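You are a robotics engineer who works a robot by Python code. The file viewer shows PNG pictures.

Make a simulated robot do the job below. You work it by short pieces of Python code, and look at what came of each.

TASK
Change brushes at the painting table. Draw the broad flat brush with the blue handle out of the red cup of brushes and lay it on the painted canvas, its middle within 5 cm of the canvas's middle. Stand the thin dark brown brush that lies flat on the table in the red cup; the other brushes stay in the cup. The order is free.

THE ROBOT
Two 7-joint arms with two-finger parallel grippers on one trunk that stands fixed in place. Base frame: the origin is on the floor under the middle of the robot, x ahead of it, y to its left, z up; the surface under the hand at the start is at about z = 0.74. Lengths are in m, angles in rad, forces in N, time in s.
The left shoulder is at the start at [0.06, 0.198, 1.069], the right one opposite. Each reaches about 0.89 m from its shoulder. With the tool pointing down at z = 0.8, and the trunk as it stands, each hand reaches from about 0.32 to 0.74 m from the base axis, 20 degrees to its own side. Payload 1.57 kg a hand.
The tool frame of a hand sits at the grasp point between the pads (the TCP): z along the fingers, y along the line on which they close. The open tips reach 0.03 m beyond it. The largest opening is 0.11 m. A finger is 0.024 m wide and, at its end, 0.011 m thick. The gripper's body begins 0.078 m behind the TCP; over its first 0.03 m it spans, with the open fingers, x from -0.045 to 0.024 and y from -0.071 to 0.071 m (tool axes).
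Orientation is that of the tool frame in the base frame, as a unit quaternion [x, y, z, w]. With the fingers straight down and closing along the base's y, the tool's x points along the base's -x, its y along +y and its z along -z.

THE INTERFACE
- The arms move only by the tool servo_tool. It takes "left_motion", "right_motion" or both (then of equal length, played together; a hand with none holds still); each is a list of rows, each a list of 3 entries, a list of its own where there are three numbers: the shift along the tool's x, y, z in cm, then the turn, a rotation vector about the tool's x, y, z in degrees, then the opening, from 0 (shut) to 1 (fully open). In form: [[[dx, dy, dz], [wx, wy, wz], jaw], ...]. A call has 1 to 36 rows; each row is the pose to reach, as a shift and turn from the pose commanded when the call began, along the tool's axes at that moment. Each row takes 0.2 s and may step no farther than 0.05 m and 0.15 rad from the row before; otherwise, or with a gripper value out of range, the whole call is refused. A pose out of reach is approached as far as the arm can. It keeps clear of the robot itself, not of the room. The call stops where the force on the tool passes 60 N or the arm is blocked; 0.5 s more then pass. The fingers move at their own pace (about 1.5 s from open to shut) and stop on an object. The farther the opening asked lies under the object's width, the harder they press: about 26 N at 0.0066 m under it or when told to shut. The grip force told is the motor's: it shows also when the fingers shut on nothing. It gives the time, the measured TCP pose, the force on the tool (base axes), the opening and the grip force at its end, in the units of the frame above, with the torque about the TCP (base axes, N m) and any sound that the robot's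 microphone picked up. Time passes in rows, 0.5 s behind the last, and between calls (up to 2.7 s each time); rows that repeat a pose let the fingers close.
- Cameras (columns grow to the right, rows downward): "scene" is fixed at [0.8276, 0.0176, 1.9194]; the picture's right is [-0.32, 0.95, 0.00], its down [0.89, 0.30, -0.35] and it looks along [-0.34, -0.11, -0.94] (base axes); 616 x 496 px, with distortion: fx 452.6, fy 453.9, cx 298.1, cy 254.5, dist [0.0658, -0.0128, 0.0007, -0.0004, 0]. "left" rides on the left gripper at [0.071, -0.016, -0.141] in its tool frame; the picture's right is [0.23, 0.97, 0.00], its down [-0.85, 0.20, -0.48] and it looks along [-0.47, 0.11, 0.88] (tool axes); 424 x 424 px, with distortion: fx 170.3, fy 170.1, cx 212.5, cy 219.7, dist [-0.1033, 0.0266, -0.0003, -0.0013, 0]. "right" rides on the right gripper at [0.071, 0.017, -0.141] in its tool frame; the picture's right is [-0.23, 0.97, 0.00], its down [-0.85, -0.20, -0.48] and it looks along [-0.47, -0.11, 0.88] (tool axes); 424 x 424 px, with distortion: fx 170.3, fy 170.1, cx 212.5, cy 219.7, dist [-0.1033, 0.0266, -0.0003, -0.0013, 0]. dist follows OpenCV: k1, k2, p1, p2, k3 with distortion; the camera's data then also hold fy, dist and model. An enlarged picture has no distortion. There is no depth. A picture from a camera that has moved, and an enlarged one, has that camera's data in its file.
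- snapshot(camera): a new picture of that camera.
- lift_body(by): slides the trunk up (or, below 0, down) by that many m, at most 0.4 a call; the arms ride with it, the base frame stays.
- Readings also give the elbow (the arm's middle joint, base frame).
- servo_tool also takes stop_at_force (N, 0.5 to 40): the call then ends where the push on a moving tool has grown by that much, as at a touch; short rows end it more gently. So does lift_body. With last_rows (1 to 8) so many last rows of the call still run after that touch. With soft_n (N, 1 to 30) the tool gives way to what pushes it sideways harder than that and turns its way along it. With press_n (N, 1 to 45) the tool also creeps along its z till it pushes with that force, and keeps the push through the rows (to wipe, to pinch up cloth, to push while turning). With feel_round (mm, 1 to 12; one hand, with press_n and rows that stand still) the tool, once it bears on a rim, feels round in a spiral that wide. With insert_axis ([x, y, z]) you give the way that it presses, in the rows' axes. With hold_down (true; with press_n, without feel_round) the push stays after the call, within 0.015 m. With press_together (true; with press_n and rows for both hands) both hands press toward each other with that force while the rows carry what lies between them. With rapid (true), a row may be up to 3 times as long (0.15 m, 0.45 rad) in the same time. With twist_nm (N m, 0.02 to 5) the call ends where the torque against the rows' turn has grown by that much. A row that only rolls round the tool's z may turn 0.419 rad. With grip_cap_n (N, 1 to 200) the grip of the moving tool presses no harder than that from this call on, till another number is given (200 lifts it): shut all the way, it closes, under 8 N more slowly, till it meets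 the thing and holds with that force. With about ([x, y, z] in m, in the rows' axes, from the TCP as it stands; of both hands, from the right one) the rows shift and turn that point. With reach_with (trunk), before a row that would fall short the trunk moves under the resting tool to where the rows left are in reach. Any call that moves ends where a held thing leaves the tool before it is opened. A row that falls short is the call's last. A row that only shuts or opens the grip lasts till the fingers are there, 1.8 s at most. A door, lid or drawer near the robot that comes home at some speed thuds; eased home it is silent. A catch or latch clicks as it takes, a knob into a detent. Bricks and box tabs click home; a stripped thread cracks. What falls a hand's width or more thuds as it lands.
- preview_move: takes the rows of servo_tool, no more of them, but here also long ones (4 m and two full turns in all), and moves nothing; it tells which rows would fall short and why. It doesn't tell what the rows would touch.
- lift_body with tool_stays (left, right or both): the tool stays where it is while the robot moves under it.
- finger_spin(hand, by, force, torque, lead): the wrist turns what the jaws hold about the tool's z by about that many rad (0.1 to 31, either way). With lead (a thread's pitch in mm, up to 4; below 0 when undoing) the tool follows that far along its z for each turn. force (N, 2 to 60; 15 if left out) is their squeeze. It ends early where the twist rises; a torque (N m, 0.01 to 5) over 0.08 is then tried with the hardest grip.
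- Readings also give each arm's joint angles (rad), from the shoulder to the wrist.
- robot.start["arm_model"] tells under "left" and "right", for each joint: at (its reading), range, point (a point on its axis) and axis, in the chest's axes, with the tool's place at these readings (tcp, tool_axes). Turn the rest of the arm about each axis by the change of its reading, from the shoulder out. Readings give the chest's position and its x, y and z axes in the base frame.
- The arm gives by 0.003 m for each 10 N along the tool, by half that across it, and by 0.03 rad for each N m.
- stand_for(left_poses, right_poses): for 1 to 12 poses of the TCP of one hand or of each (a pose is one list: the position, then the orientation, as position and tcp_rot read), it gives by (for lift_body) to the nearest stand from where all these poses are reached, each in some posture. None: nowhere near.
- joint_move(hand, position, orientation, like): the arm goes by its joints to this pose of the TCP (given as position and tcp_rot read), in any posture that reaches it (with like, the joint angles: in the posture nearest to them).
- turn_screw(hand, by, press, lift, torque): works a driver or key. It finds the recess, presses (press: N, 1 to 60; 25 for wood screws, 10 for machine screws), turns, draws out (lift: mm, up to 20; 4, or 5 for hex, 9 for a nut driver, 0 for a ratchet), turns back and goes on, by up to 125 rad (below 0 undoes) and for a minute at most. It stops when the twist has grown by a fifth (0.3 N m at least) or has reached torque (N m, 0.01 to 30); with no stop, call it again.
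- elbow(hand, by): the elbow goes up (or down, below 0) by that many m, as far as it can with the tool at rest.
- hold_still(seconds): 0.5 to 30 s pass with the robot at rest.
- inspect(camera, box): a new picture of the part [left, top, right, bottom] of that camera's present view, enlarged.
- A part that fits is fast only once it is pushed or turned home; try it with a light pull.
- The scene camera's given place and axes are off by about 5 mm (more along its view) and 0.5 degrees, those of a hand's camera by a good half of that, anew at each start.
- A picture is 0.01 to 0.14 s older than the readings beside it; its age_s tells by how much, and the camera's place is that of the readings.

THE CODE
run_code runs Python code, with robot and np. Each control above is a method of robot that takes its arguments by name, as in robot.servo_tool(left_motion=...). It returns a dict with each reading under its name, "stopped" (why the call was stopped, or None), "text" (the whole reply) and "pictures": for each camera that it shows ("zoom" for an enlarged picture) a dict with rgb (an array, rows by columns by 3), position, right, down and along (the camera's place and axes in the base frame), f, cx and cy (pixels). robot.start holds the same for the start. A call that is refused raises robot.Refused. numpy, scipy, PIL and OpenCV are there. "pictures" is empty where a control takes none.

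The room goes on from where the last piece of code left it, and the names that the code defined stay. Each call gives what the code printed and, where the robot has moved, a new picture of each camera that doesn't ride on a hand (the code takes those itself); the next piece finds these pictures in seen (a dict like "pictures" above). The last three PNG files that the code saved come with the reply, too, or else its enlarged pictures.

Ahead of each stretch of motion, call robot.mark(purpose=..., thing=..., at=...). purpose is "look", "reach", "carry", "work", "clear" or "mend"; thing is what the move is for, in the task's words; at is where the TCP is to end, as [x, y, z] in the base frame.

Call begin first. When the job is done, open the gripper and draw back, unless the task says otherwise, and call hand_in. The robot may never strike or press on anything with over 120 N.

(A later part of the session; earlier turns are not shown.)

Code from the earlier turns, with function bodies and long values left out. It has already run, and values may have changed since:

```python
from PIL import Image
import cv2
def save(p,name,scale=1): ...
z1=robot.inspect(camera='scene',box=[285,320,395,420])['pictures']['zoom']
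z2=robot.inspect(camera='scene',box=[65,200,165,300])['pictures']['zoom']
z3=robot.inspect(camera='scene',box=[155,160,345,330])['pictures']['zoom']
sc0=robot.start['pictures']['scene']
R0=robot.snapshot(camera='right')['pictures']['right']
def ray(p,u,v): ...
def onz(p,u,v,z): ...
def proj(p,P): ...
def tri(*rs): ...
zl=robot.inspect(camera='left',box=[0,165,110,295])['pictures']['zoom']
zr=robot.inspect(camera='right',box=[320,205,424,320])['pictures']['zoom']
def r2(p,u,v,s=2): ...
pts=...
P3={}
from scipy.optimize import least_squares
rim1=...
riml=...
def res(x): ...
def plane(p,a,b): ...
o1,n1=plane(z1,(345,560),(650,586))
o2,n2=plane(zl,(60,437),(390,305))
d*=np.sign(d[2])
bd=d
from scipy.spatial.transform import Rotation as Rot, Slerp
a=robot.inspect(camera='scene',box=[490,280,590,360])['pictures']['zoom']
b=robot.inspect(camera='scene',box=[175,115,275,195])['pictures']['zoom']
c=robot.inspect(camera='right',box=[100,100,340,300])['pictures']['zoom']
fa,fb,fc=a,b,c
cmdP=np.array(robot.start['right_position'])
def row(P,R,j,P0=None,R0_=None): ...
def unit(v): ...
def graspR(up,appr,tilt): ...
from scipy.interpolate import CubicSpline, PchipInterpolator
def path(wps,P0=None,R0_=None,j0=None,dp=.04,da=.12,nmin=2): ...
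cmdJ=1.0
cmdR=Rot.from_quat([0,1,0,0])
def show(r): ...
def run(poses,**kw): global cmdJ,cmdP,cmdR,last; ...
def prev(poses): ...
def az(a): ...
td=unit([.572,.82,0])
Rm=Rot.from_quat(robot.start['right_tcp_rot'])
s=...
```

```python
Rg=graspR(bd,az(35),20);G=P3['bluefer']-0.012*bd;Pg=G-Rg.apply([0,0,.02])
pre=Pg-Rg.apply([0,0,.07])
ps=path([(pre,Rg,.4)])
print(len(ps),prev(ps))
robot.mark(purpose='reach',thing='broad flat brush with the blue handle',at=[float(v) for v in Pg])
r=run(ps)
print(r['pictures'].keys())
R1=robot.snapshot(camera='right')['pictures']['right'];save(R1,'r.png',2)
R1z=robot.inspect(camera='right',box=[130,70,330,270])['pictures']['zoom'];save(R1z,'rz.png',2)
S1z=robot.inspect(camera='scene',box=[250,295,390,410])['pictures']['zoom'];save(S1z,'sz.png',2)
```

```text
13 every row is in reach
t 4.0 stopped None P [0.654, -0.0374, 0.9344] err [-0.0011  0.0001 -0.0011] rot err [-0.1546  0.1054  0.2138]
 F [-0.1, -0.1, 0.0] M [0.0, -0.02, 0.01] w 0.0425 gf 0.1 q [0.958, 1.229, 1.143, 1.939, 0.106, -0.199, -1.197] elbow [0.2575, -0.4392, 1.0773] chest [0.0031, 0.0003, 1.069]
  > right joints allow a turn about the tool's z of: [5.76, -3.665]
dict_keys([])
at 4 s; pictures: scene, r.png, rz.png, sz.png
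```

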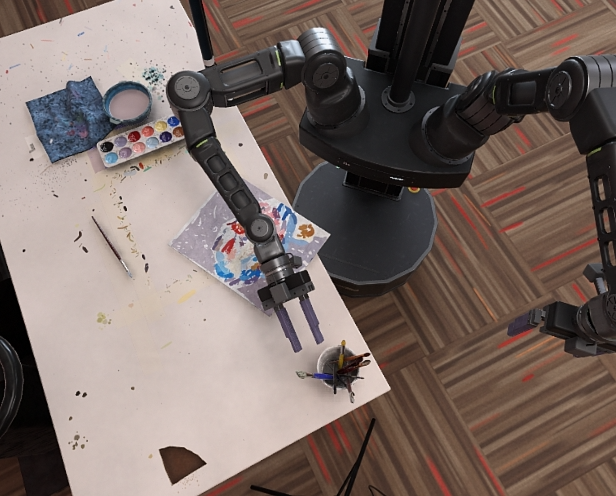

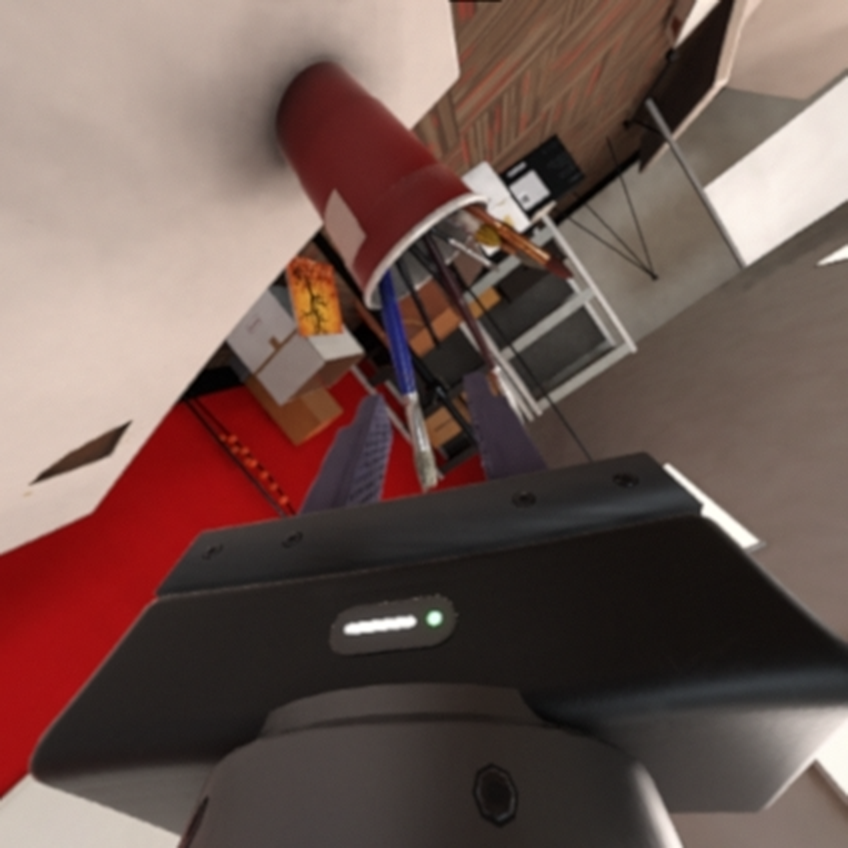

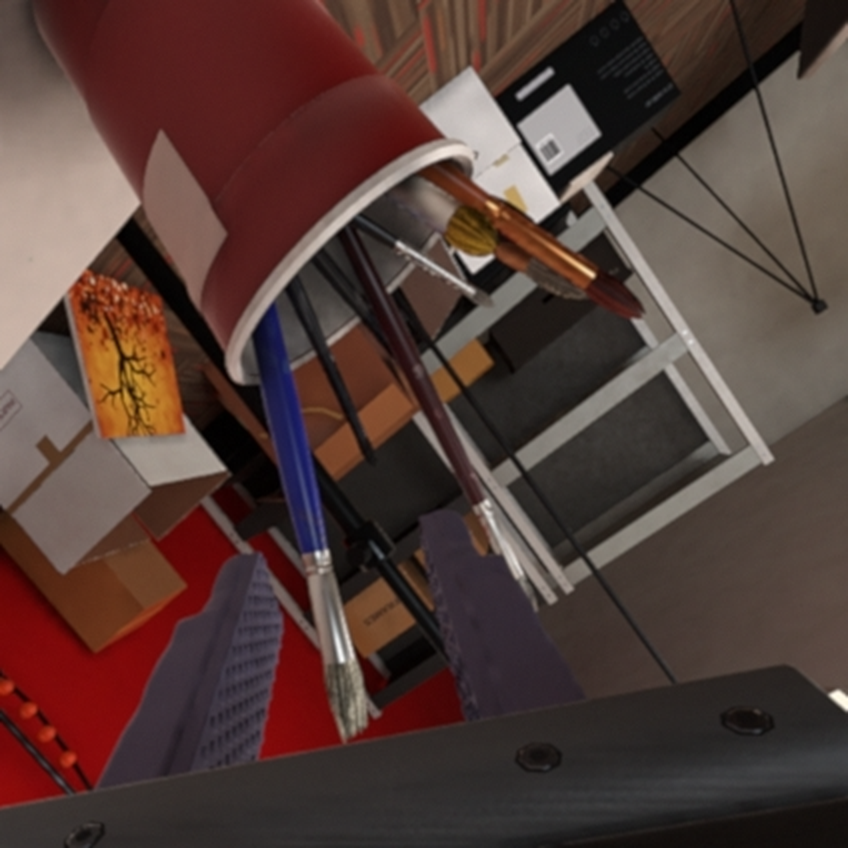

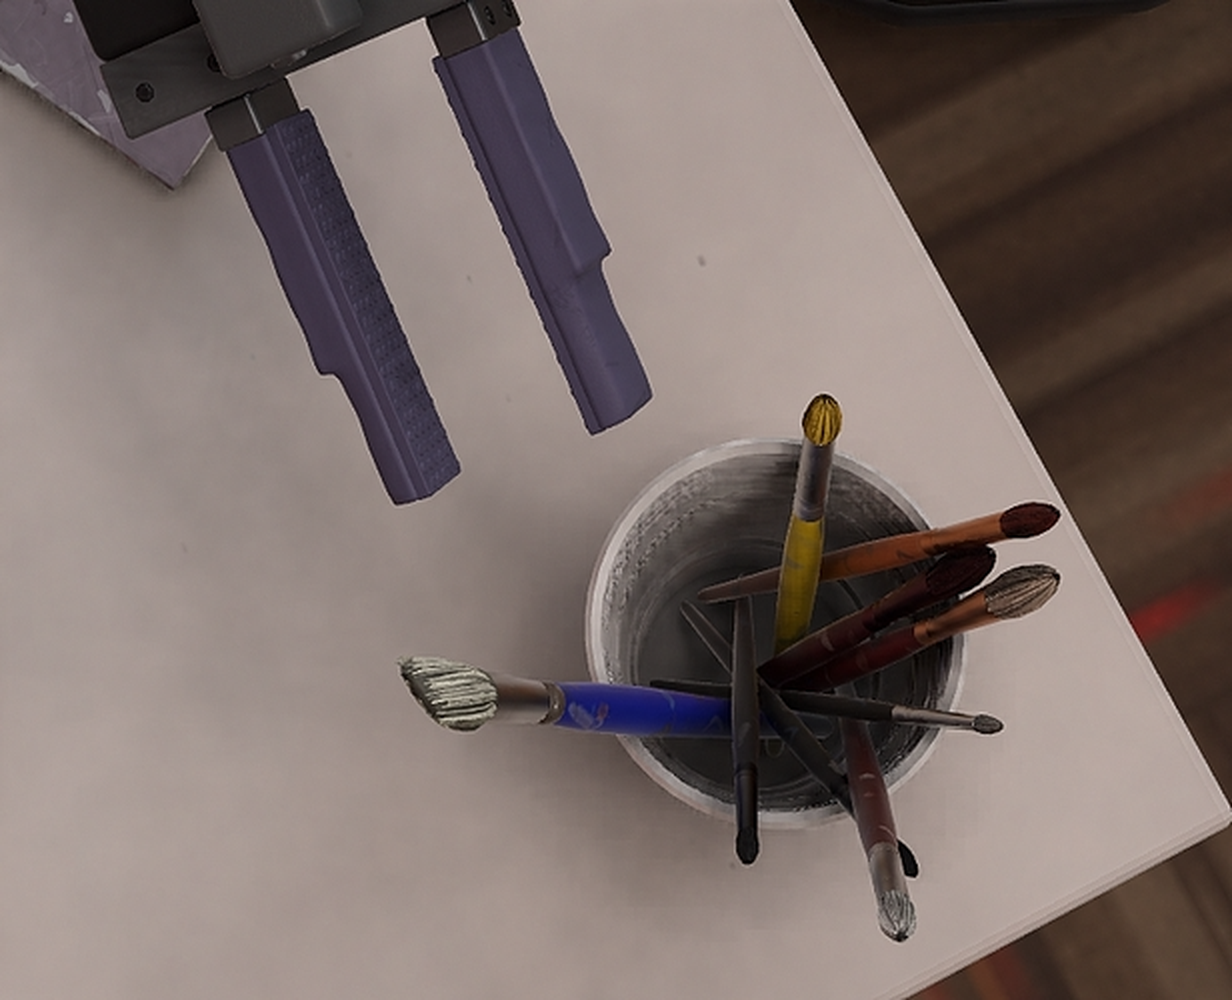

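```python
r1=r
def pose(r,h='right'): return np.array(r[h+'_position']),Rot.from_quat(r[h+'_tcp_rot'])
def corr(p,c):
    M=np.array([p['right'],p['down'],p['along']]).T
    q=dict(p);q['position']=np.array(p['position'])+M@c[:3];M2=M@Rot.from_rotvec(c[3:]).as_matrix()
    q['right'],q['down'],q['along']=M2.T;return q
obs=[]
for k,v in pts.items():
    for p,cn,uv in zip((z1,zl,zr),'slr',v):
        if uv and k not in('yellow','brown','dred'): obs.append((k,cn,p,uv,2))
for k,uv in {'orange':(643,314),'longfer':(483,506),'bluefer':(316,553),'blk1':(373,464),'small':(493,304)}.items(): obs.append((k,'r',R1z,uv,2))
obs+=[('corner','r',R1,(459,75),2),('bluetip','r',R1z,(345,742),2),('bluetip','s',z1,(165,510),2)]
obs+=[('c0','s',z3,(254,32),1),('c0','r',fc,(201,100),2),('c1','s',z3,(544,218),1),('c1','r',fc,(690,141),2)]
obs+=[('red','s',z3,(380,302),1),('red','r',fc,(541,353),2),('spot','s',z3,(353,46),1),('spot','r',fc,(329,30),2),('dot','s',z3,(174,470),1),('dot','r',fc,(444,567),2),('yl','s',z3,(121,401),1),('yl','r',fc,(371,545),2)]
obs+=[('thinend','s',z2,(194,81),1),('thinend','r',R0,(192,445),2)]
obs+=[('patch','s',sc0,(412,927),2),('patch','r',R1,(132,420),2),('patch2','s',sc0,(319,900),2),('patch2','l',zl,(42,533),2)]
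fixed={}
P,R=pose(r1);w=r1['right_width']/2
fixed['f1']=P+R.apply([0,-w,.03]);obs+=[('f1','s',S1z,(443,486),2),('f1','r',R1z,(273,587),2)]
fixed['f2']=P+R.apply([-.0105,w,.029]);obs+=[('f2','s',S1z,(591,434),2)]
P,R=pose(robot.start)
fixed['f3']=P+R.apply([0,-.055,.03]);obs+=[('f3','r',fc,(236,474),2),('f3','s',fb,(287,470),1.5)]
fixed['f4']=P+R.apply([0,.055,.03]);obs+=[('f4','r',fc,(563,405),2)]
flat=['corner','spot','dot','yl','patch','patch2']
def BA(verbose=True):
    names=sorted({o[0] for o in obs}-set(fixed))
    X0=[tri(*[r2(o[2],*o[3],o[4]) for o in obs if o[0]==k])[0] for k in names]
    sig=np.r_[[.005,.005,.01],[.0087]*3,[.003]*3,[.005]*3,[.003]*3,[.005]*3]
    def f(x):
        C=dict(zip('slr',x[:18].reshape(3,6)));X=dict(zip(names,x[19:].reshape(-1,3)));X.update(fixed)
        r=[]
        for k,cn,p,uv,s in obs:
            r+=list((proj(corr(p,C[cn]),X[k])[0]-((np.array(uv)+.5)/s-.5))/max(.7,p['f']*(.0008 if cn=='s' else .003)))
        r+=list(x[:18]/sig)
        r+=[(X[k][2]-x[18])/.0005 for k in flat]
        return np.array(r)
    s=least_squares(f,np.r_[np.zeros(18),.74,np.ravel(X0)],loss='soft_l1',f_scale=2,x_scale=.01)
    x=s.x;C=dict(zip('slr',x[:18].reshape(3,6)));X=dict(zip(names,x[19:].reshape(-1,3)))
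    if verbose:
        print(C,'table',x[18])
        for k in X:print(k,X[k])
        print([(o[0],o[1],round(float(np.hypot(*s.fun[2*i:2*i+2])),1)) for i,o in enumerate(obs) if np.hypot(*s.fun[2*i:2*i+2])>1.2])
    return C,X,x[18]
C,X,zt=BA()
pl=[plane(corr(z1,C['s']),(345,560),(650,586)),plane(corr(zl,C['l']),(60,437),(390,305)),plane(corr(R1z,C['r']),(316,553),(266,330))]
d=np.linalg.svd(np.array([n for o,n in pl]))[2][-1];d*=np.sign(d[2]);print(d,[n@d for o,n in pl],bd)
bd2=d
P,R=pose(r1);print('ferrule in tool',R.inv().apply(X['bluefer']-P),R.inv().apply(d))
print('bottom',tri(r2(corr(z1,C['s']),662,586),(X['bluefer'],d)))
def res(x):
    r=[]
    for p,L in((corr(z1,C['s']),rim1),(corr(zl,C['l']),riml)):
        for uv in L:
            o,d=r2(p,*uv);P=o+d*(x[2]-o[2])/d[2];r.append(np.hypot(P[0]-x[0],P[1]-x[1])-x[3])
    return r
s=least_squares(res,[.67,.06,.86,.05]);print('rim',s.x,np.abs(s.fun).max());rim=s.x
```

```text
{'s': array([-0.0044,  0.0001,  0.0101, -0.0079, -0.0046,  0.0055]), 'l': array([-0.0008, -0.0009, -0.0021, -0.0001, -0.0007,  0.0017]), 'r': array([-0.0008,  0.0014,  0.0024,  0.0003,  0.0014, -0.0022])} table 0.738762976209255
blk1 [0.7476 0.0619 0.9035]
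blk2 [0.7377 0.1009 0.902 ]
bluefer [0.7286 0.0058 0.9178]
bluetip [ 0.7364 -0.0297  0.9781]
c0 [ 0.2327 -0.3987  0.7433]
c1 [ 0.334  -0.0655  0.7441]
corner [0.6799 0.1961 0.7387]
dot [ 0.6664 -0.3057  0.7388]
long [0.7599 0.0934 1.0054]
longfer [0.7391 0.0894 0.9456]
orange [0.647  0.1085 0.9235]
patch [ 0.9755 -0.1714  0.7388]
patch2 [ 0.9825 -0.2871  0.7388]
red [ 0.462  -0.1845  0.7439]
small [0.6957 0.1132 0.8859]
spot [ 0.2148 -0.301   0.7388]
thinend [ 0.4927 -0.717   0.7432]
yl [ 0.6231 -0.3751  0.7387]
[('longfer', 'l', 2.1), ('bluefer', 's', 1.4), ('small', 'l', 1.4), ('longfer', 'r', 1.7), ('f1', 's', 3.1), ('f4', 'r', 2.1)]
[ 0.1887 -0.3917  0.9005] [np.float64(0.0030575784609384203), np.float64(-0.0029836634435581313), np.float64(0.001115701073277958)] [ 0.1957 -0.3948  0.8977]
ferrule in tool [-0.013  -0.0141  0.0856] [-0.9368  0.0061 -0.3498]
bottom (array([0.6923, 0.0815, 0.7437]), [0.00015267954637218257, 0.00015267954637213852])
rim [0.6862 0.0548 0.8543 0.0498] 0.0017959488835996573
at 4 s; pictures: none, as the robot has not moved
```

```python
def overlay(p,cn,lines,name,s=2):
    im=np.array(Image.fromarray(p['rgb']).resize((int(p['rgb'].shape[1]*s),int(p['rgb'].shape[0]*s)),Image.LANCZOS))
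    q=corr(p,C[cn])
    for L,col in lines:
        uv=((proj(q,np.array(L))+.5)*s-.5)
        cv2.polylines(im,[np.round(uv*16).astype(np.int32)],False,col,1,cv2.LINE_AA,4)
    Image.fromarray(im).save(name)
def fingers(r):
    P,R=pose(r);w=r['right_width']/2
    return [(P+R.apply([[.012,s*w,-.06],[.012,s*w,.03],[-.012,s*w,.03],[-.012,s*w,-.06]]),(0,255,0)) for s in(-1,1)]
def circ(c,rad): 
    t=np.linspace(0,2*np.pi,60);return np.stack([c[0]+rad*np.cos(t),c[1]+rad*np.sin(t),c[2]+0*t],1)
lines=fingers(r1)+[([X['bluefer']+t*bd2 for t in np.linspace(-.193,.07,10)],(255,255,0)),(circ(rim,rim[3]),(0,255,255)),(circ([rim[0],rim[1],zt],.03),(0,255,255))]
overlay(S1z,'s',lines,'a.png');overlay(R1z,'r',lines,'b.png');overlay(R1,'r',lines,'c.png')
```

```text
at 4 s; pictures: a.png, b.png, c.png
```

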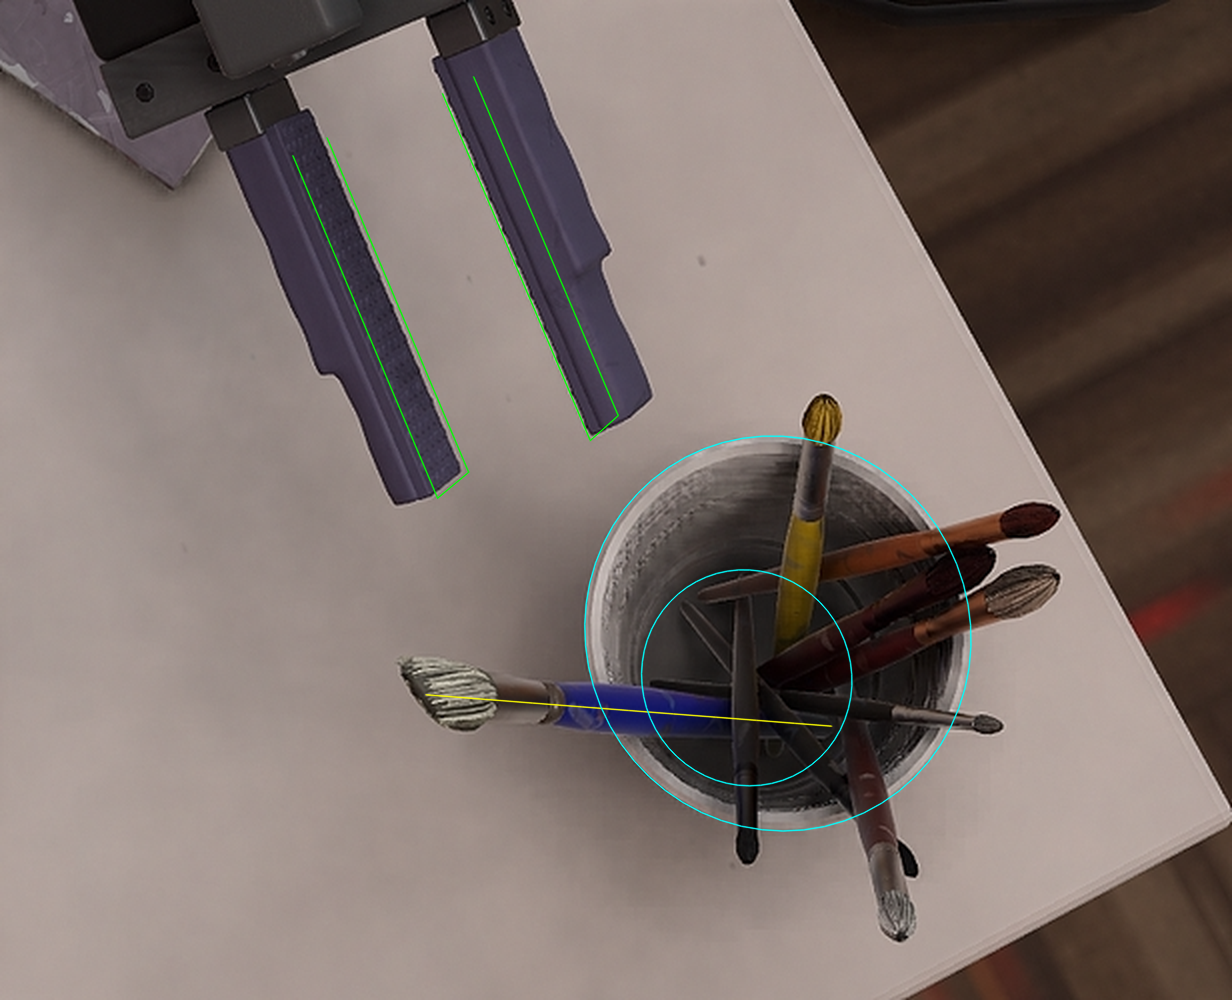

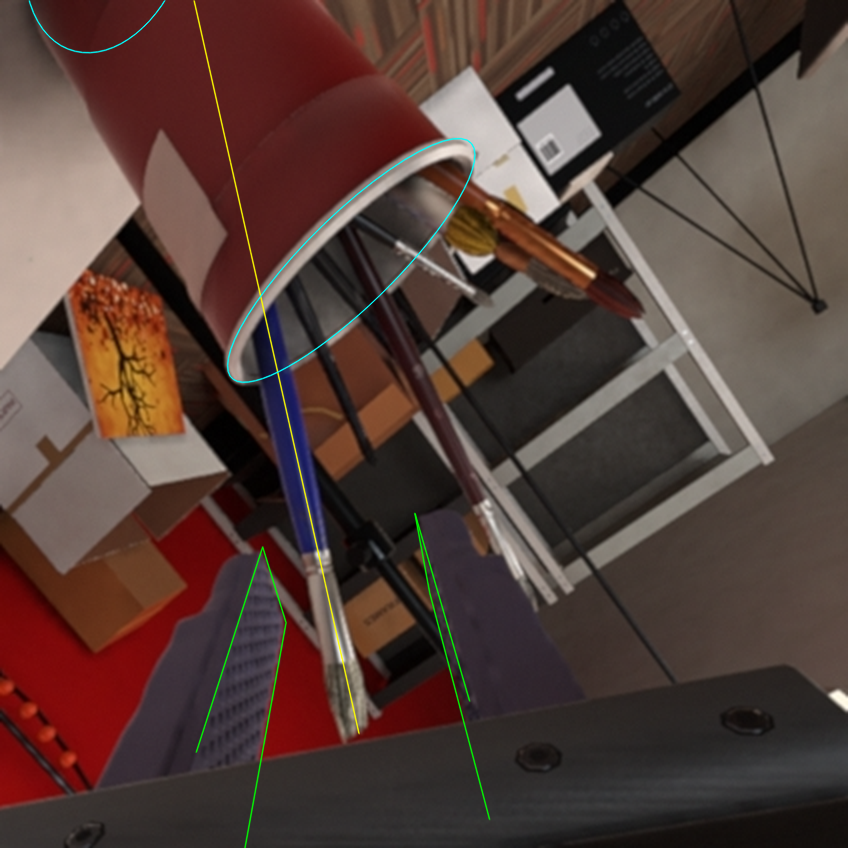

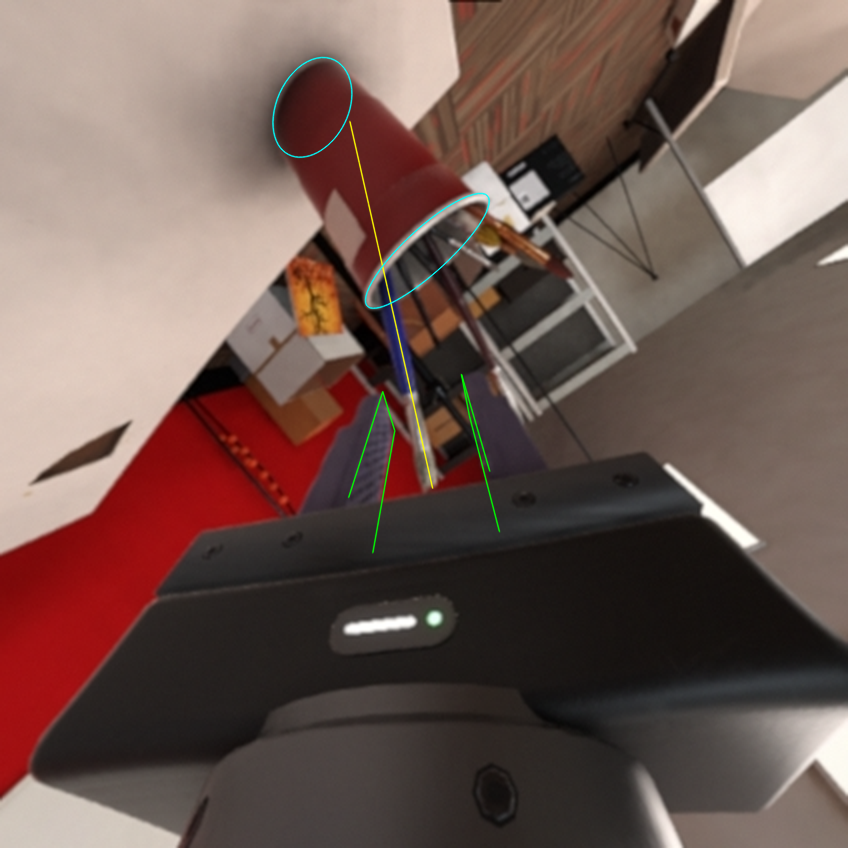

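```python
bd=bd2
Rg=graspR(bd,az(35),20);G=X['bluefer']-0.02*bd;Pg=G-Rg.apply([0,0,.0222])
ps=path([(Pg-Rg.apply([0,0,.028]),Rg,.36),(Pg,Rg,.33)],dp=.022)
print(len(ps))
robot.mark(purpose='reach',thing='broad flat brush with the blue handle',at=[float(v) for v in Pg])
r=run(ps);r2_=r
R2z=robot.inspect(camera='right',box=[140,110,300,270])['pictures']['zoom']
S2z=robot.inspect(camera='scene',box=[275,325,380,410])['pictures']['zoom']
lines=fingers(r)+[([X['bluefer']+t*bd2 for t in np.linspace(-.193,.07,10)],(255,255,0))]
overlay(S2z,'s',lines,'a.png');overlay(R2z,'r',lines,'b.png')
```

```text
6
t 5.7 stopped None P [0.7066, -0.0008, 0.9048] err [-0.0022 -0.     -0.0005] rot err [0.2393 0.1256 0.4162]
 F [0.0, -0.7, -0.3] M [0.03, -0.01, 0.0] w 0.0367 gf 0.0 q [0.773, 1.372, 1.086, 1.681, 0.061, -0.159, -1.208] elbow [0.3001, -0.3945, 1.042] chest [0.0033, 0.0004, 1.069]
  > right joints allow a turn about the tool's z of: [5.76, -4.712]
at 6 s; pictures: scene, a.png, b.png
```

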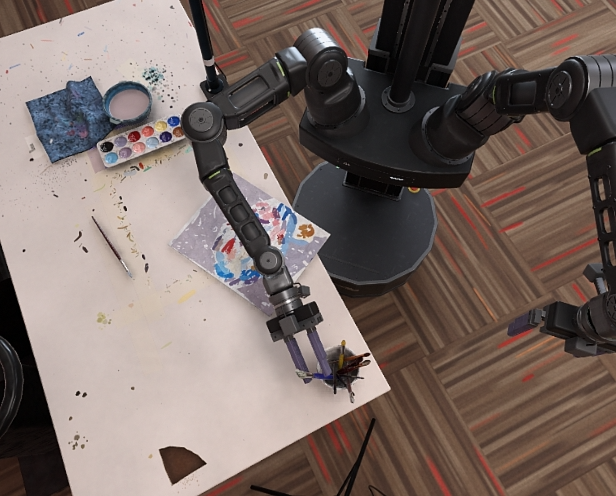

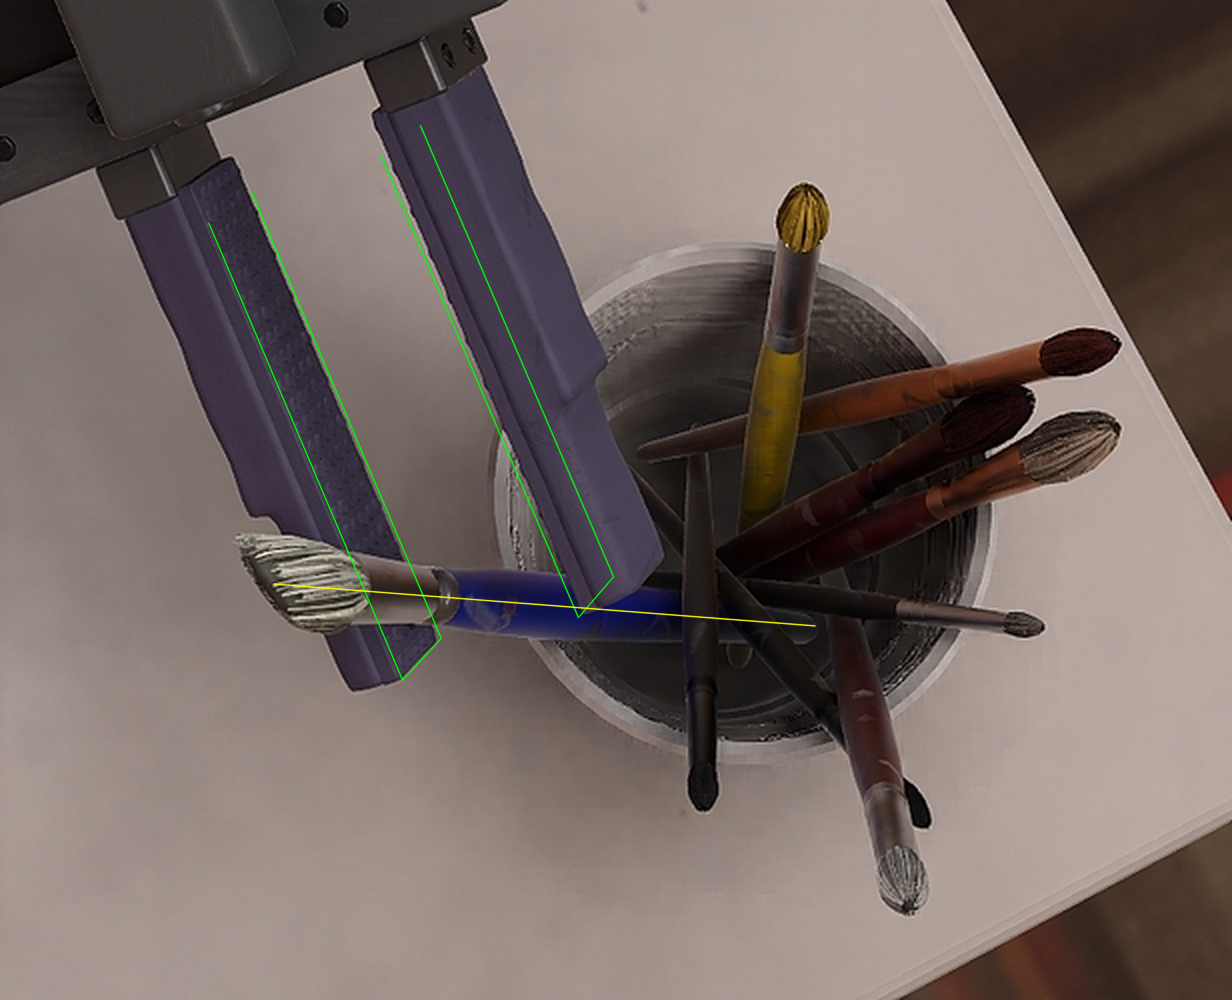

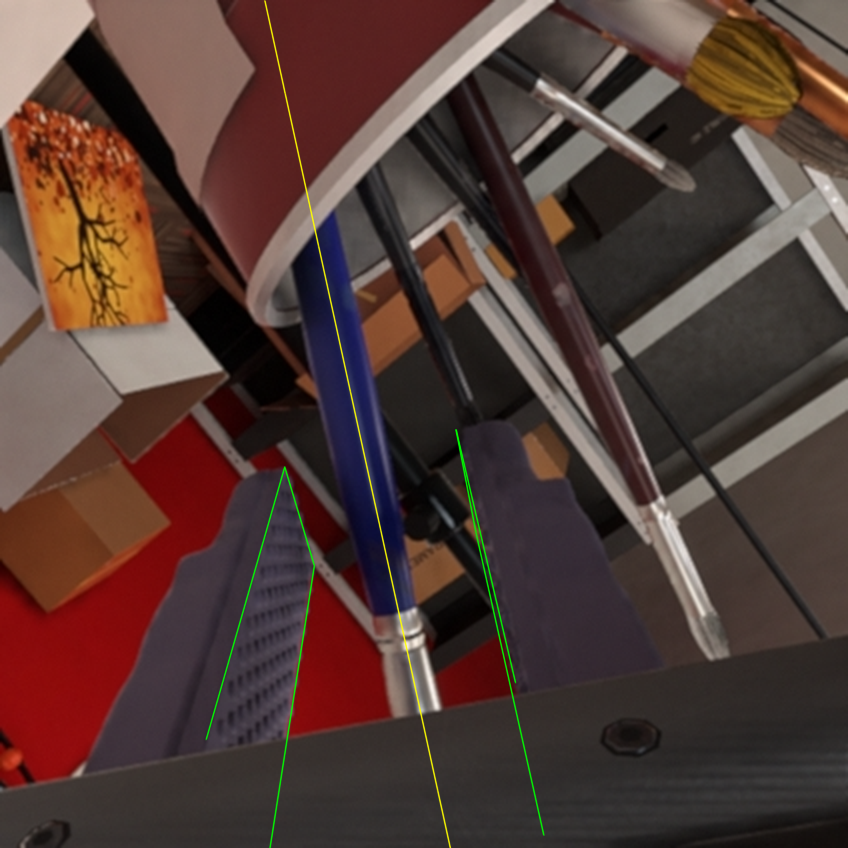

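```python
Pg2=cmdP+Rg.apply([0,-.0007,.0025])
r=run([(Pg2,Rg,.25),(Pg2,Rg,0)],grip_cap_n=20)
rg=r
if 0.006<r['right_width']<0.016:
    Pout=Pg2+.16*bd
    robot.mark(purpose='carry',thing='broad flat brush with the blue handle',at=[float(v) for v in Pout])
    r=run(path([(Pg2+.07*bd+Rg.apply([0,.001,-.0005]),Rg,0)],dp=.012))
r3=r
R3z=robot.inspect(camera='right',box=[100,0,350,260])['pictures']['zoom'];save(R3z,'b.png',2)
S3z=robot.inspect(camera='scene',box=[265,320,385,415])['pictures']['zoom'];save(S3z,'a.png',2)
```

```text
t 7.2 stopped None P [0.7098, 0.0004, 0.9041] err [-0.0012  0.0001 -0.0002] rot err [0.0971 0.2959 0.0958]
 F [0.0, -0.2, 0.0] M [0.03, -0.04, -0.02] w 0.0104 gf 19.4 q [0.763, 1.368, 1.08, 1.669, 0.066, -0.161, -1.203] elbow [0.3047, -0.3867, 1.0483] chest [0.0034, 0.0005, 1.069]
  > right joints allow a turn about the tool's z of: [5.76, -4.887]
t 9.1 stopped None P [0.7212, -0.0274, 0.9689] err [-0.0021 -0.0007  0.001 ] rot err [ 0.053  -0.0514  0.0732]
 F [-0.8, -0.2, -0.7] M [0.02, 0.02, 0.04] w 0.0104 gf 18.9 q [0.747, 1.171, 1.079, 1.665, 0.159, -0.077, -1.117] elbow [0.2945, -0.3993, 1.1067] chest [0.0033, 0.0004, 1.069]
  > right joints allow a turn about the tool's z of: [5.934, -3.84]
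at 9 s; pictures: scene, b.png, a.png
```

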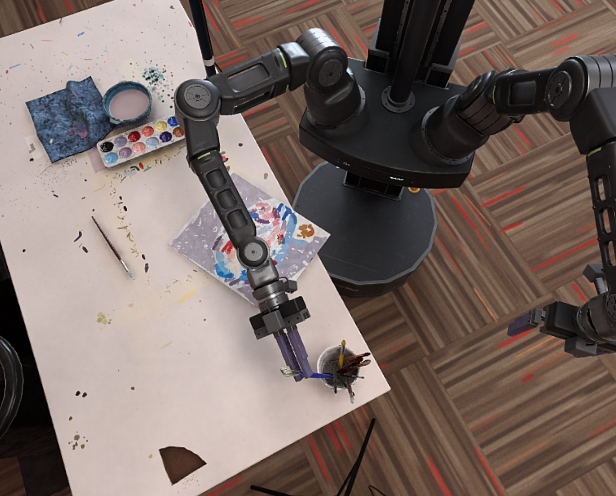

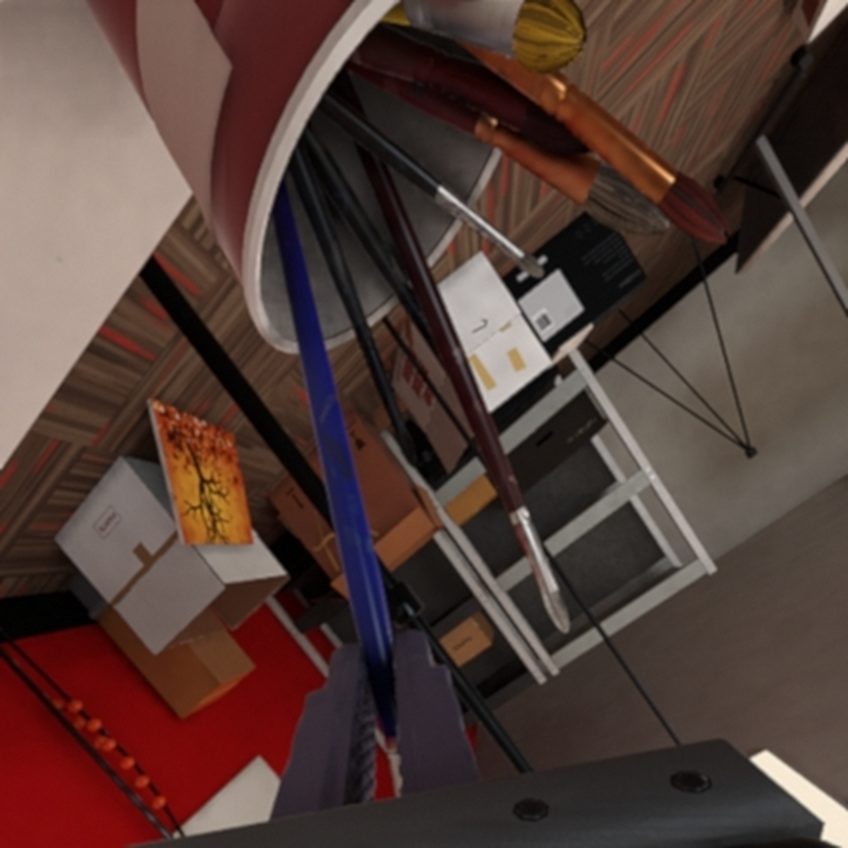

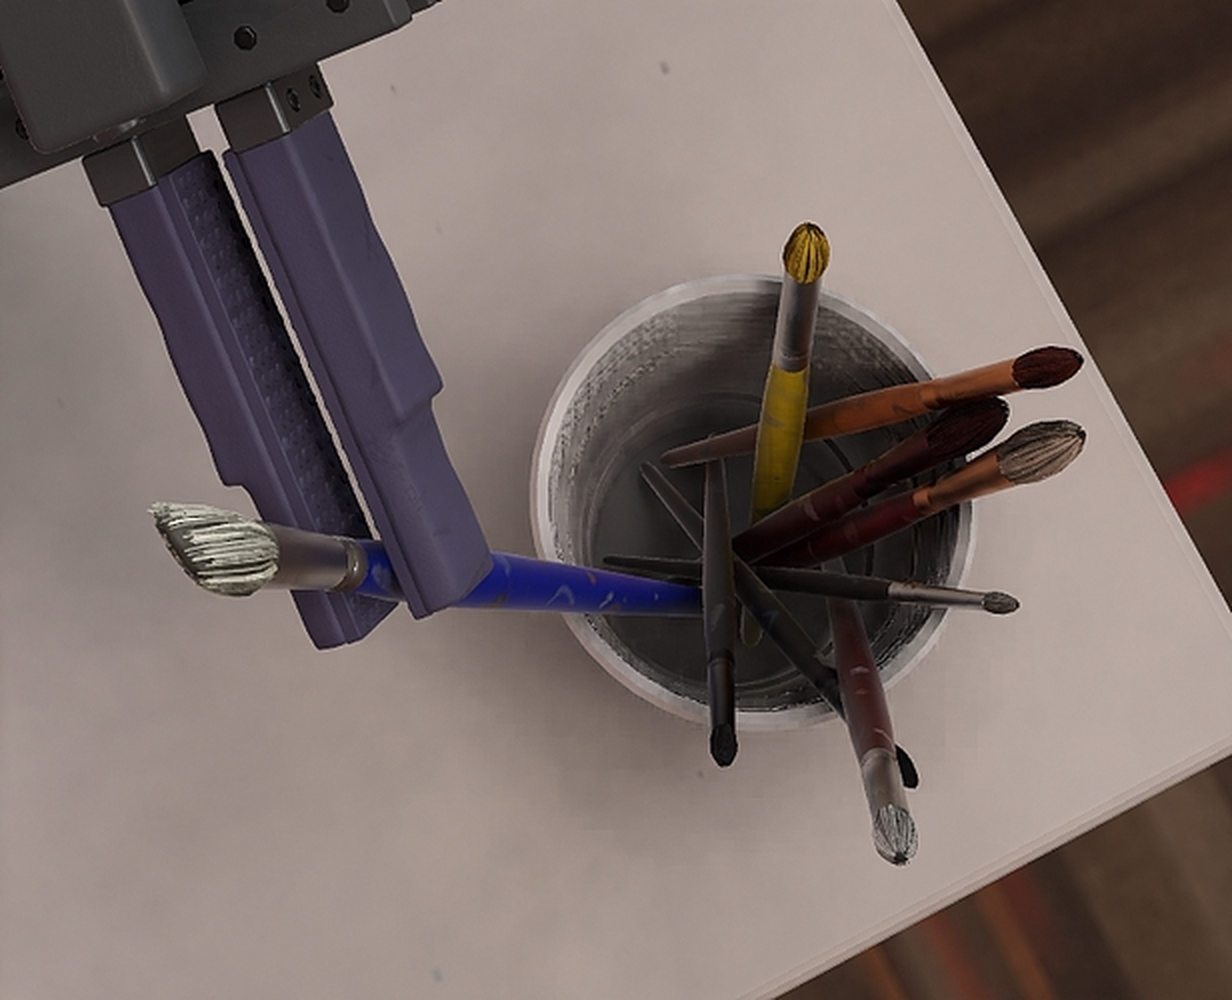

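```python
zc=.744
cc=np.array([onz(corr(z3,C['s']),*uv,zc) for uv in [(254,32),(544,218),(367,460),(66,248)]]);cm=cc.mean(0);print(cc,cm)
P,R=pose(rg)
b_t=R.inv().apply(bd);fer_t=R.inv().apply(X['bluefer']-P);print(b_t,fer_t)
fer_t[1]=0
mid_t=fer_t-.0615*b_t;end_t=fer_t-.193*b_t;tip_t=fer_t+.07*b_t
Rc=graspR(az(50),[0,0,-1],19.5)
Pc=cm+[0,0,.0105]-Rc.apply(mid_t);print('Pc',Pc,'corner z',(Pc+Rc.apply([-.012,0,.03]))[2],'end',Pc+Rc.apply(end_t),'tip',Pc+Rc.apply(tip_t))
sl=Slerp([0,1],Rot.concatenate([Rg,Rc]))
Pout=Pg2+.15*bd
ps=path([(Pg2+.115*bd,Rg,0),(Pout,Rg,0),(Pout+[-.03,-.07,.025],sl(.12),0),(Pc+[.04,.01,.13],sl(.85),0),(Pc+[0,0,.025],Rc,0)],dp=.032,da=.115)
for P,R,j in ps:
    e=P+R.apply(end_t);print(P,e,round(np.hypot(*(e[:2]-rim[:2])),3))
print(prev(ps+[(Pc,Rc,0)]))
```

```text
[[ 0.2331 -0.3987  0.744 ]
 [ 0.3341 -0.0656  0.744 ]
 [ 0.6049 -0.1457  0.744 ]
 [ 0.5043 -0.4815  0.744 ]] [ 0.4191 -0.2729  0.744 ]
[-0.9384  0.0043 -0.3455] [-0.0196  0.0002  0.0135]
Pc [ 0.4494 -0.2363  0.7746] corner z 0.7422825937578936 end [ 0.335  -0.374   0.7529] tip [ 0.5032 -0.1718  0.7561]
[ 0.726  -0.0318  0.979 ] [0.7095 0.0488 0.8185] 0.024
[ 0.7312 -0.0418  1.0012] [0.7146 0.0388 0.8408] 0.033
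[ 0.7378 -0.0527  1.0296] [0.7212 0.0279 0.8692] 0.044
[ 0.7359 -0.0747  1.0495] [0.7165 0.0026 0.8878] 0.06
[ 0.7251 -0.1022  1.0594] [ 0.697  -0.0351  0.8944] 0.091
[ 0.7099 -0.1277  1.0644] [ 0.6703 -0.0751  0.8966] 0.131
[ 0.6924 -0.1439  1.0622] [ 0.6408 -0.1074  0.8933] 0.168
[ 0.6738 -0.157   1.0562] [ 0.6108 -0.1372  0.8884] 0.206
[ 0.6546 -0.1681  1.0476] [ 0.581  -0.1651  0.883 ] 0.244
[ 0.635  -0.1778  1.0369] [ 0.5516 -0.1916  0.8777] 0.281
[ 0.6152 -0.1864  1.0245] [ 0.523  -0.2168  0.8726] 0.317
[ 0.5952 -0.1941  1.0105] [ 0.4953 -0.2407  0.8679] 0.352
[ 0.5752 -0.2011  0.9951] [ 0.4688 -0.2633  0.8634] 0.385
[ 0.5553 -0.2075  0.9781] [ 0.4437 -0.2844  0.8592] 0.417
[ 0.5355 -0.2134  0.9594] [ 0.42   -0.3041  0.8548] 0.447
[ 0.5161 -0.2189  0.9388] [ 0.3981 -0.3221  0.8498] 0.474
[ 0.4973 -0.2241  0.9158] [ 0.3783 -0.3386  0.8434] 0.5
[ 0.4809 -0.2287  0.8897] [ 0.3622 -0.3523  0.8336] 0.52
[ 0.4688 -0.2321  0.8613] [ 0.3511 -0.3616  0.8179] 0.535
[ 0.4588 -0.2345  0.8318] [ 0.3426 -0.3685  0.7993] 0.545
[ 0.4525 -0.2358  0.8104] [ 0.3374 -0.3723  0.7851] 0.551
[ 0.4494 -0.2363  0.7996] [ 0.335  -0.374   0.7779] 0.554
every row is in reach
at 9 s; pictures: scene
```

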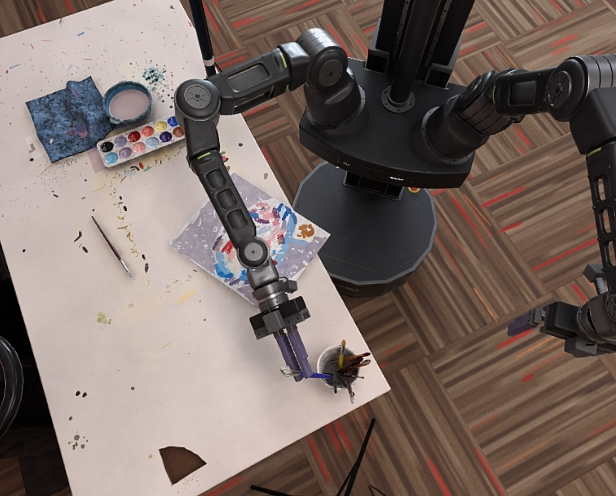

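```python
Pc[2]+=.002
Pout=Pg2+.16*bd
ps=path([(Pg2+.125*bd,Rg,0),(Pout,Rg,0),(Pout+[-.03,-.07,.018],sl(.12),0),(Pc+[.04,.01,.13],sl(.85),0),(Pc+[0,0,.02],Rc,0)],dp=.03,da=.115)
robot.mark(purpose='carry',thing='broad flat brush with the blue handle',at=[float(v) for v in Pc])
r=run(ps);r4=r
R4=robot.snapshot(camera='right')['pictures']['right'];save(R4,'c.png',2)
R4z=robot.inspect(camera='right',box=[70,0,330,260])['pictures']['zoom'];save(R4z,'b.png',2)
S4z=robot.inspect(camera='scene',box=[155,160,345,330])['pictures']['zoom'];save(S4z,'a.png',2)
```

```text
t 14.2 stopped None P [0.4475, -0.2366, 0.7964] err [-0.0019 -0.0003 -0.0002] rot err [-0.0989 -0.1016  0.1915]
 F [0.0, 0.4, -0.1] M [-0.02, 0.01, 0.0] w 0.0104 gf 18.9 q [0.168, 0.71, 0.223, 1.869, -0.876, 1.072, -0.182] elbow [0.2868, -0.2981, 1.2559] chest [0.0031, 0.0005, 1.0694]
  > right joints allow a turn about the tool's z of: [4.538, -2.967]
at 14 s; pictures: scene, c.png, b.png, a.png
```

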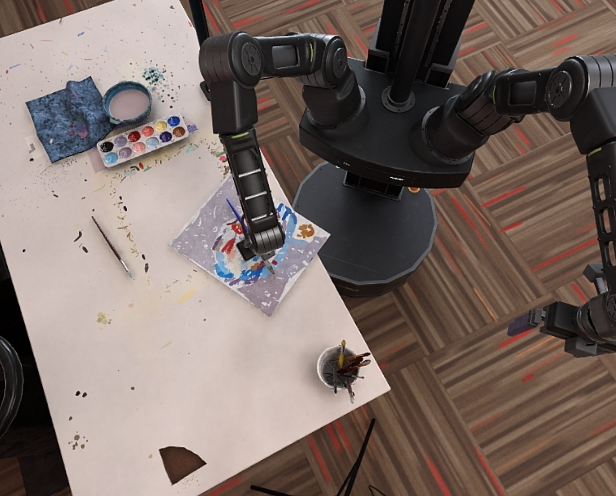

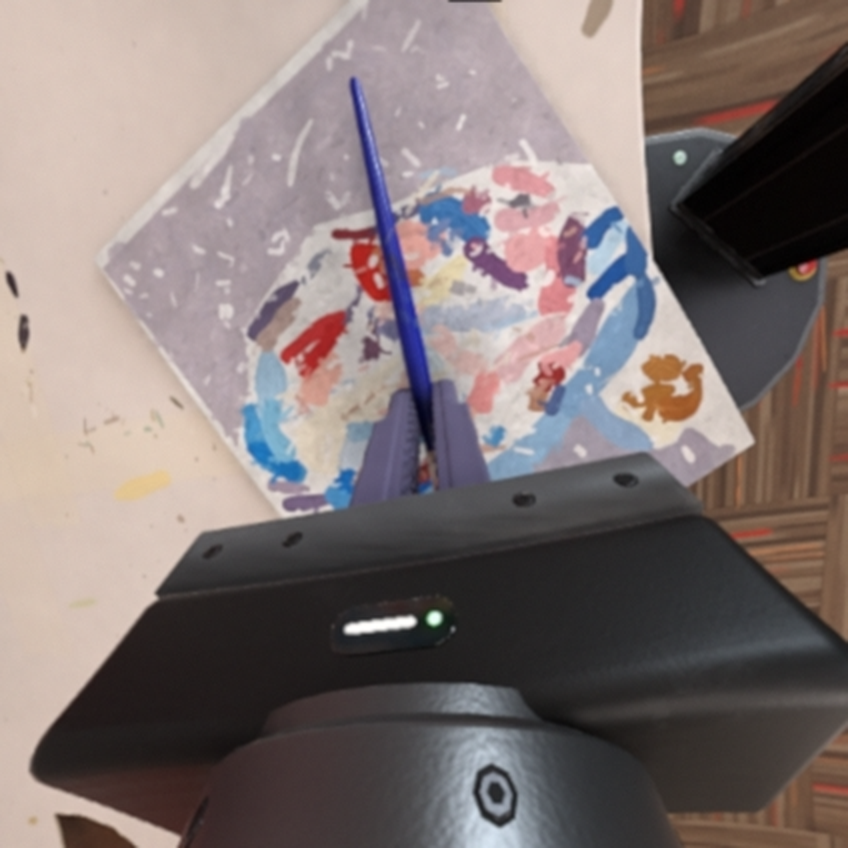

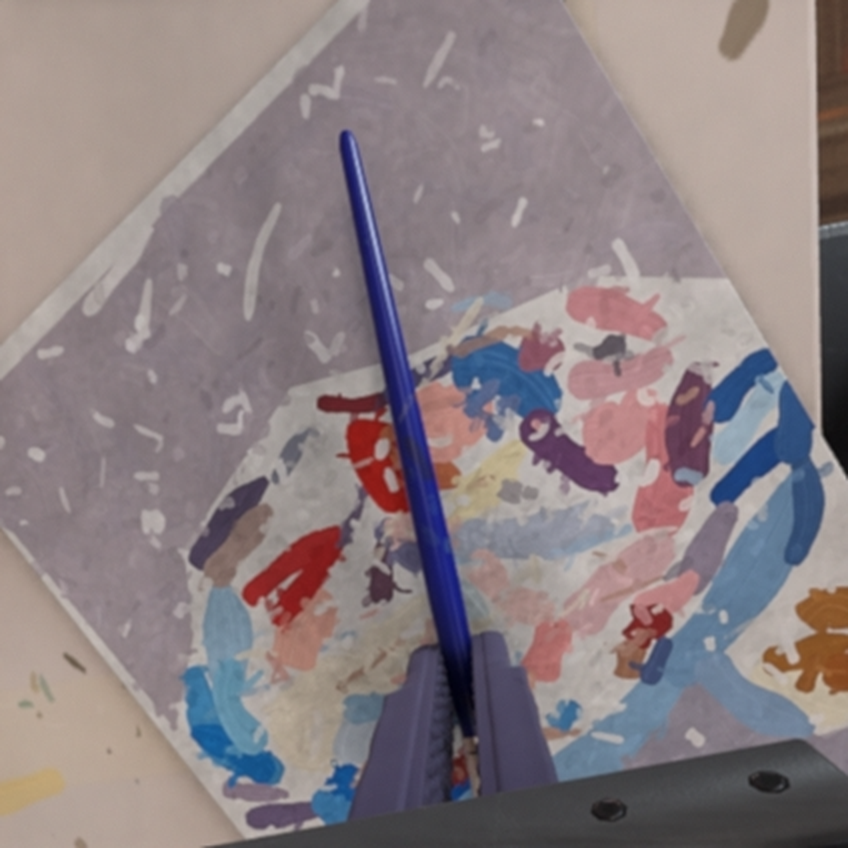

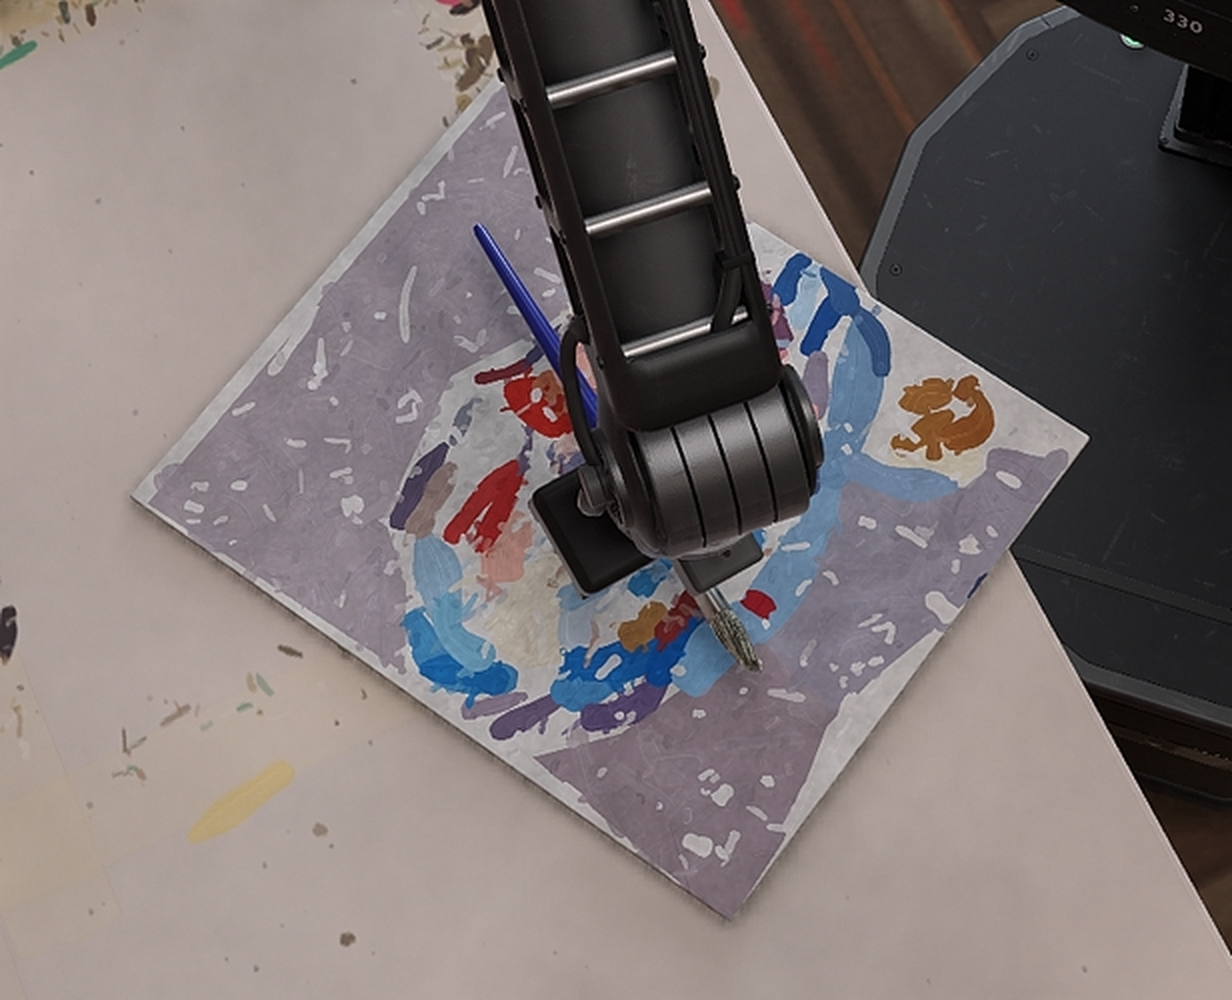

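```python
print('end',tri(r2(corr(S4z,C['s']),476,225),r2(corr(R4z,C['r']),346,130)))
print('canvas pt',tri(r2(corr(S4z,C['s']),415,268),r2(corr(R4z,C['r']),278,203)))
Rc2=graspR(az(50),[0,0,-1],18.7)
P0=cmdP.copy()
ps=[(P0+[0,0,-d],Rc2 if i else Rc,0) for i,d in enumerate([.005,.01,.014,.017,.019,.0205,.022,.0235,.025,.0265])]
r=run(ps,stop_at_force=2.5);r5=r
P,R=pose(r);print('corner',P+R.apply([-.012,0,.03]))
```

```text
end (array([ 0.3347, -0.3704,  0.7757]), [0.0003158626400682856, 0.00031586264006834856])
canvas pt (array([ 0.3521, -0.4002,  0.7455]), [0.0007501134691975624, 0.0007501134691976196])
t 16.3 stopped stopped in row 8 (right hand): the force on the tool changed by as much as was asked; the commanded pose now lies on the row's line, as far along as the tool got P [0.4479, -0.2362, 0.7762] err [-0.0015  0.0001  0.0061] rot err [-0.0493  0.3262  0.082 ]
 F [-0.2, 0.5, 0.6] M [0.01, -0.01, 0.02] w 0.0104 gf 19.1 q [0.175, 0.75, 0.206, 1.864, -0.894, 1.026, -0.171] elbow [0.2939, -0.2975, 1.2466] chest [0.0032, 0.0005, 1.0693]
  > right joints allow a turn about the tool's z of: [4.538, -2.967]
  > stopped in row 8 (right hand): the force on the tool changed by as much as was asked; the commanded pose now lies on the row's line, as far along as the tool got
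corner [ 0.4488 -0.2349  0.7439]
at 16 s; pictures: scene
```

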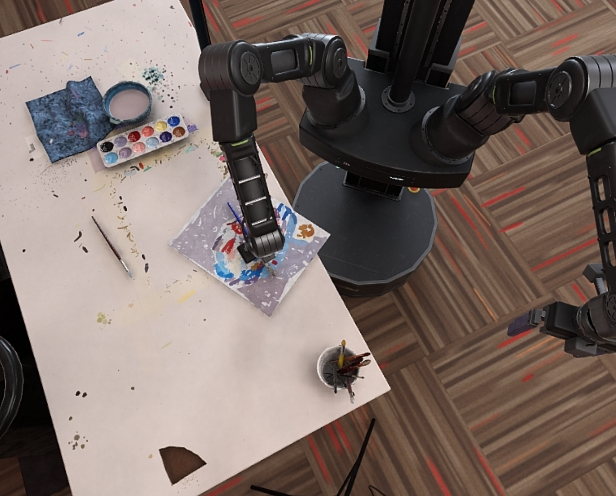

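```python
cmdR=Rc2;cmdP=np.array([P0[0],P0[1],r5['right_position'][2]])
zs=corr(z2,C['s'])
tE,tF,tT=onz(zs,194,81,.742),onz(zs,334,298,.744),onz(zs,389,387,.745);td=unit((tT-tE)*[1,1,0]);print(tE,tF,tT,td,np.linalg.norm(tF-tE),np.linalg.norm(tT-tE))
Cz=robot.inspect(camera='scene',box=[295,330,385,405])['pictures']['zoom']
im=(255*(Cz['rgb']/255.)**.6).astype(np.uint8);save(im,'a.png',2)
Tz=robot.inspect(camera='scene',box=[68,210,158,285])['pictures']['zoom'];save(Tz,'b.png',2);print(Tz['f'],np.dot(tF-Tz['position'],Tz['along']))
Lz=robot.inspect(camera='left',box=[10,165,100,255])['pictures']['zoom'];save((255*(Lz['rgb']/255.)**.6).astype(np.uint8),'c.png',2)
```

```text
[ 0.4923 -0.7178  0.742 ] [ 0.5853 -0.5838  0.744 ] [ 0.622  -0.5329  0.745 ] [0.5741 0.8188 0.    ] 0.16313983977941793 0.22593982519513858
3047.8 1.2489434274501499
at 16 s; pictures: a.png, b.png, c.png
```

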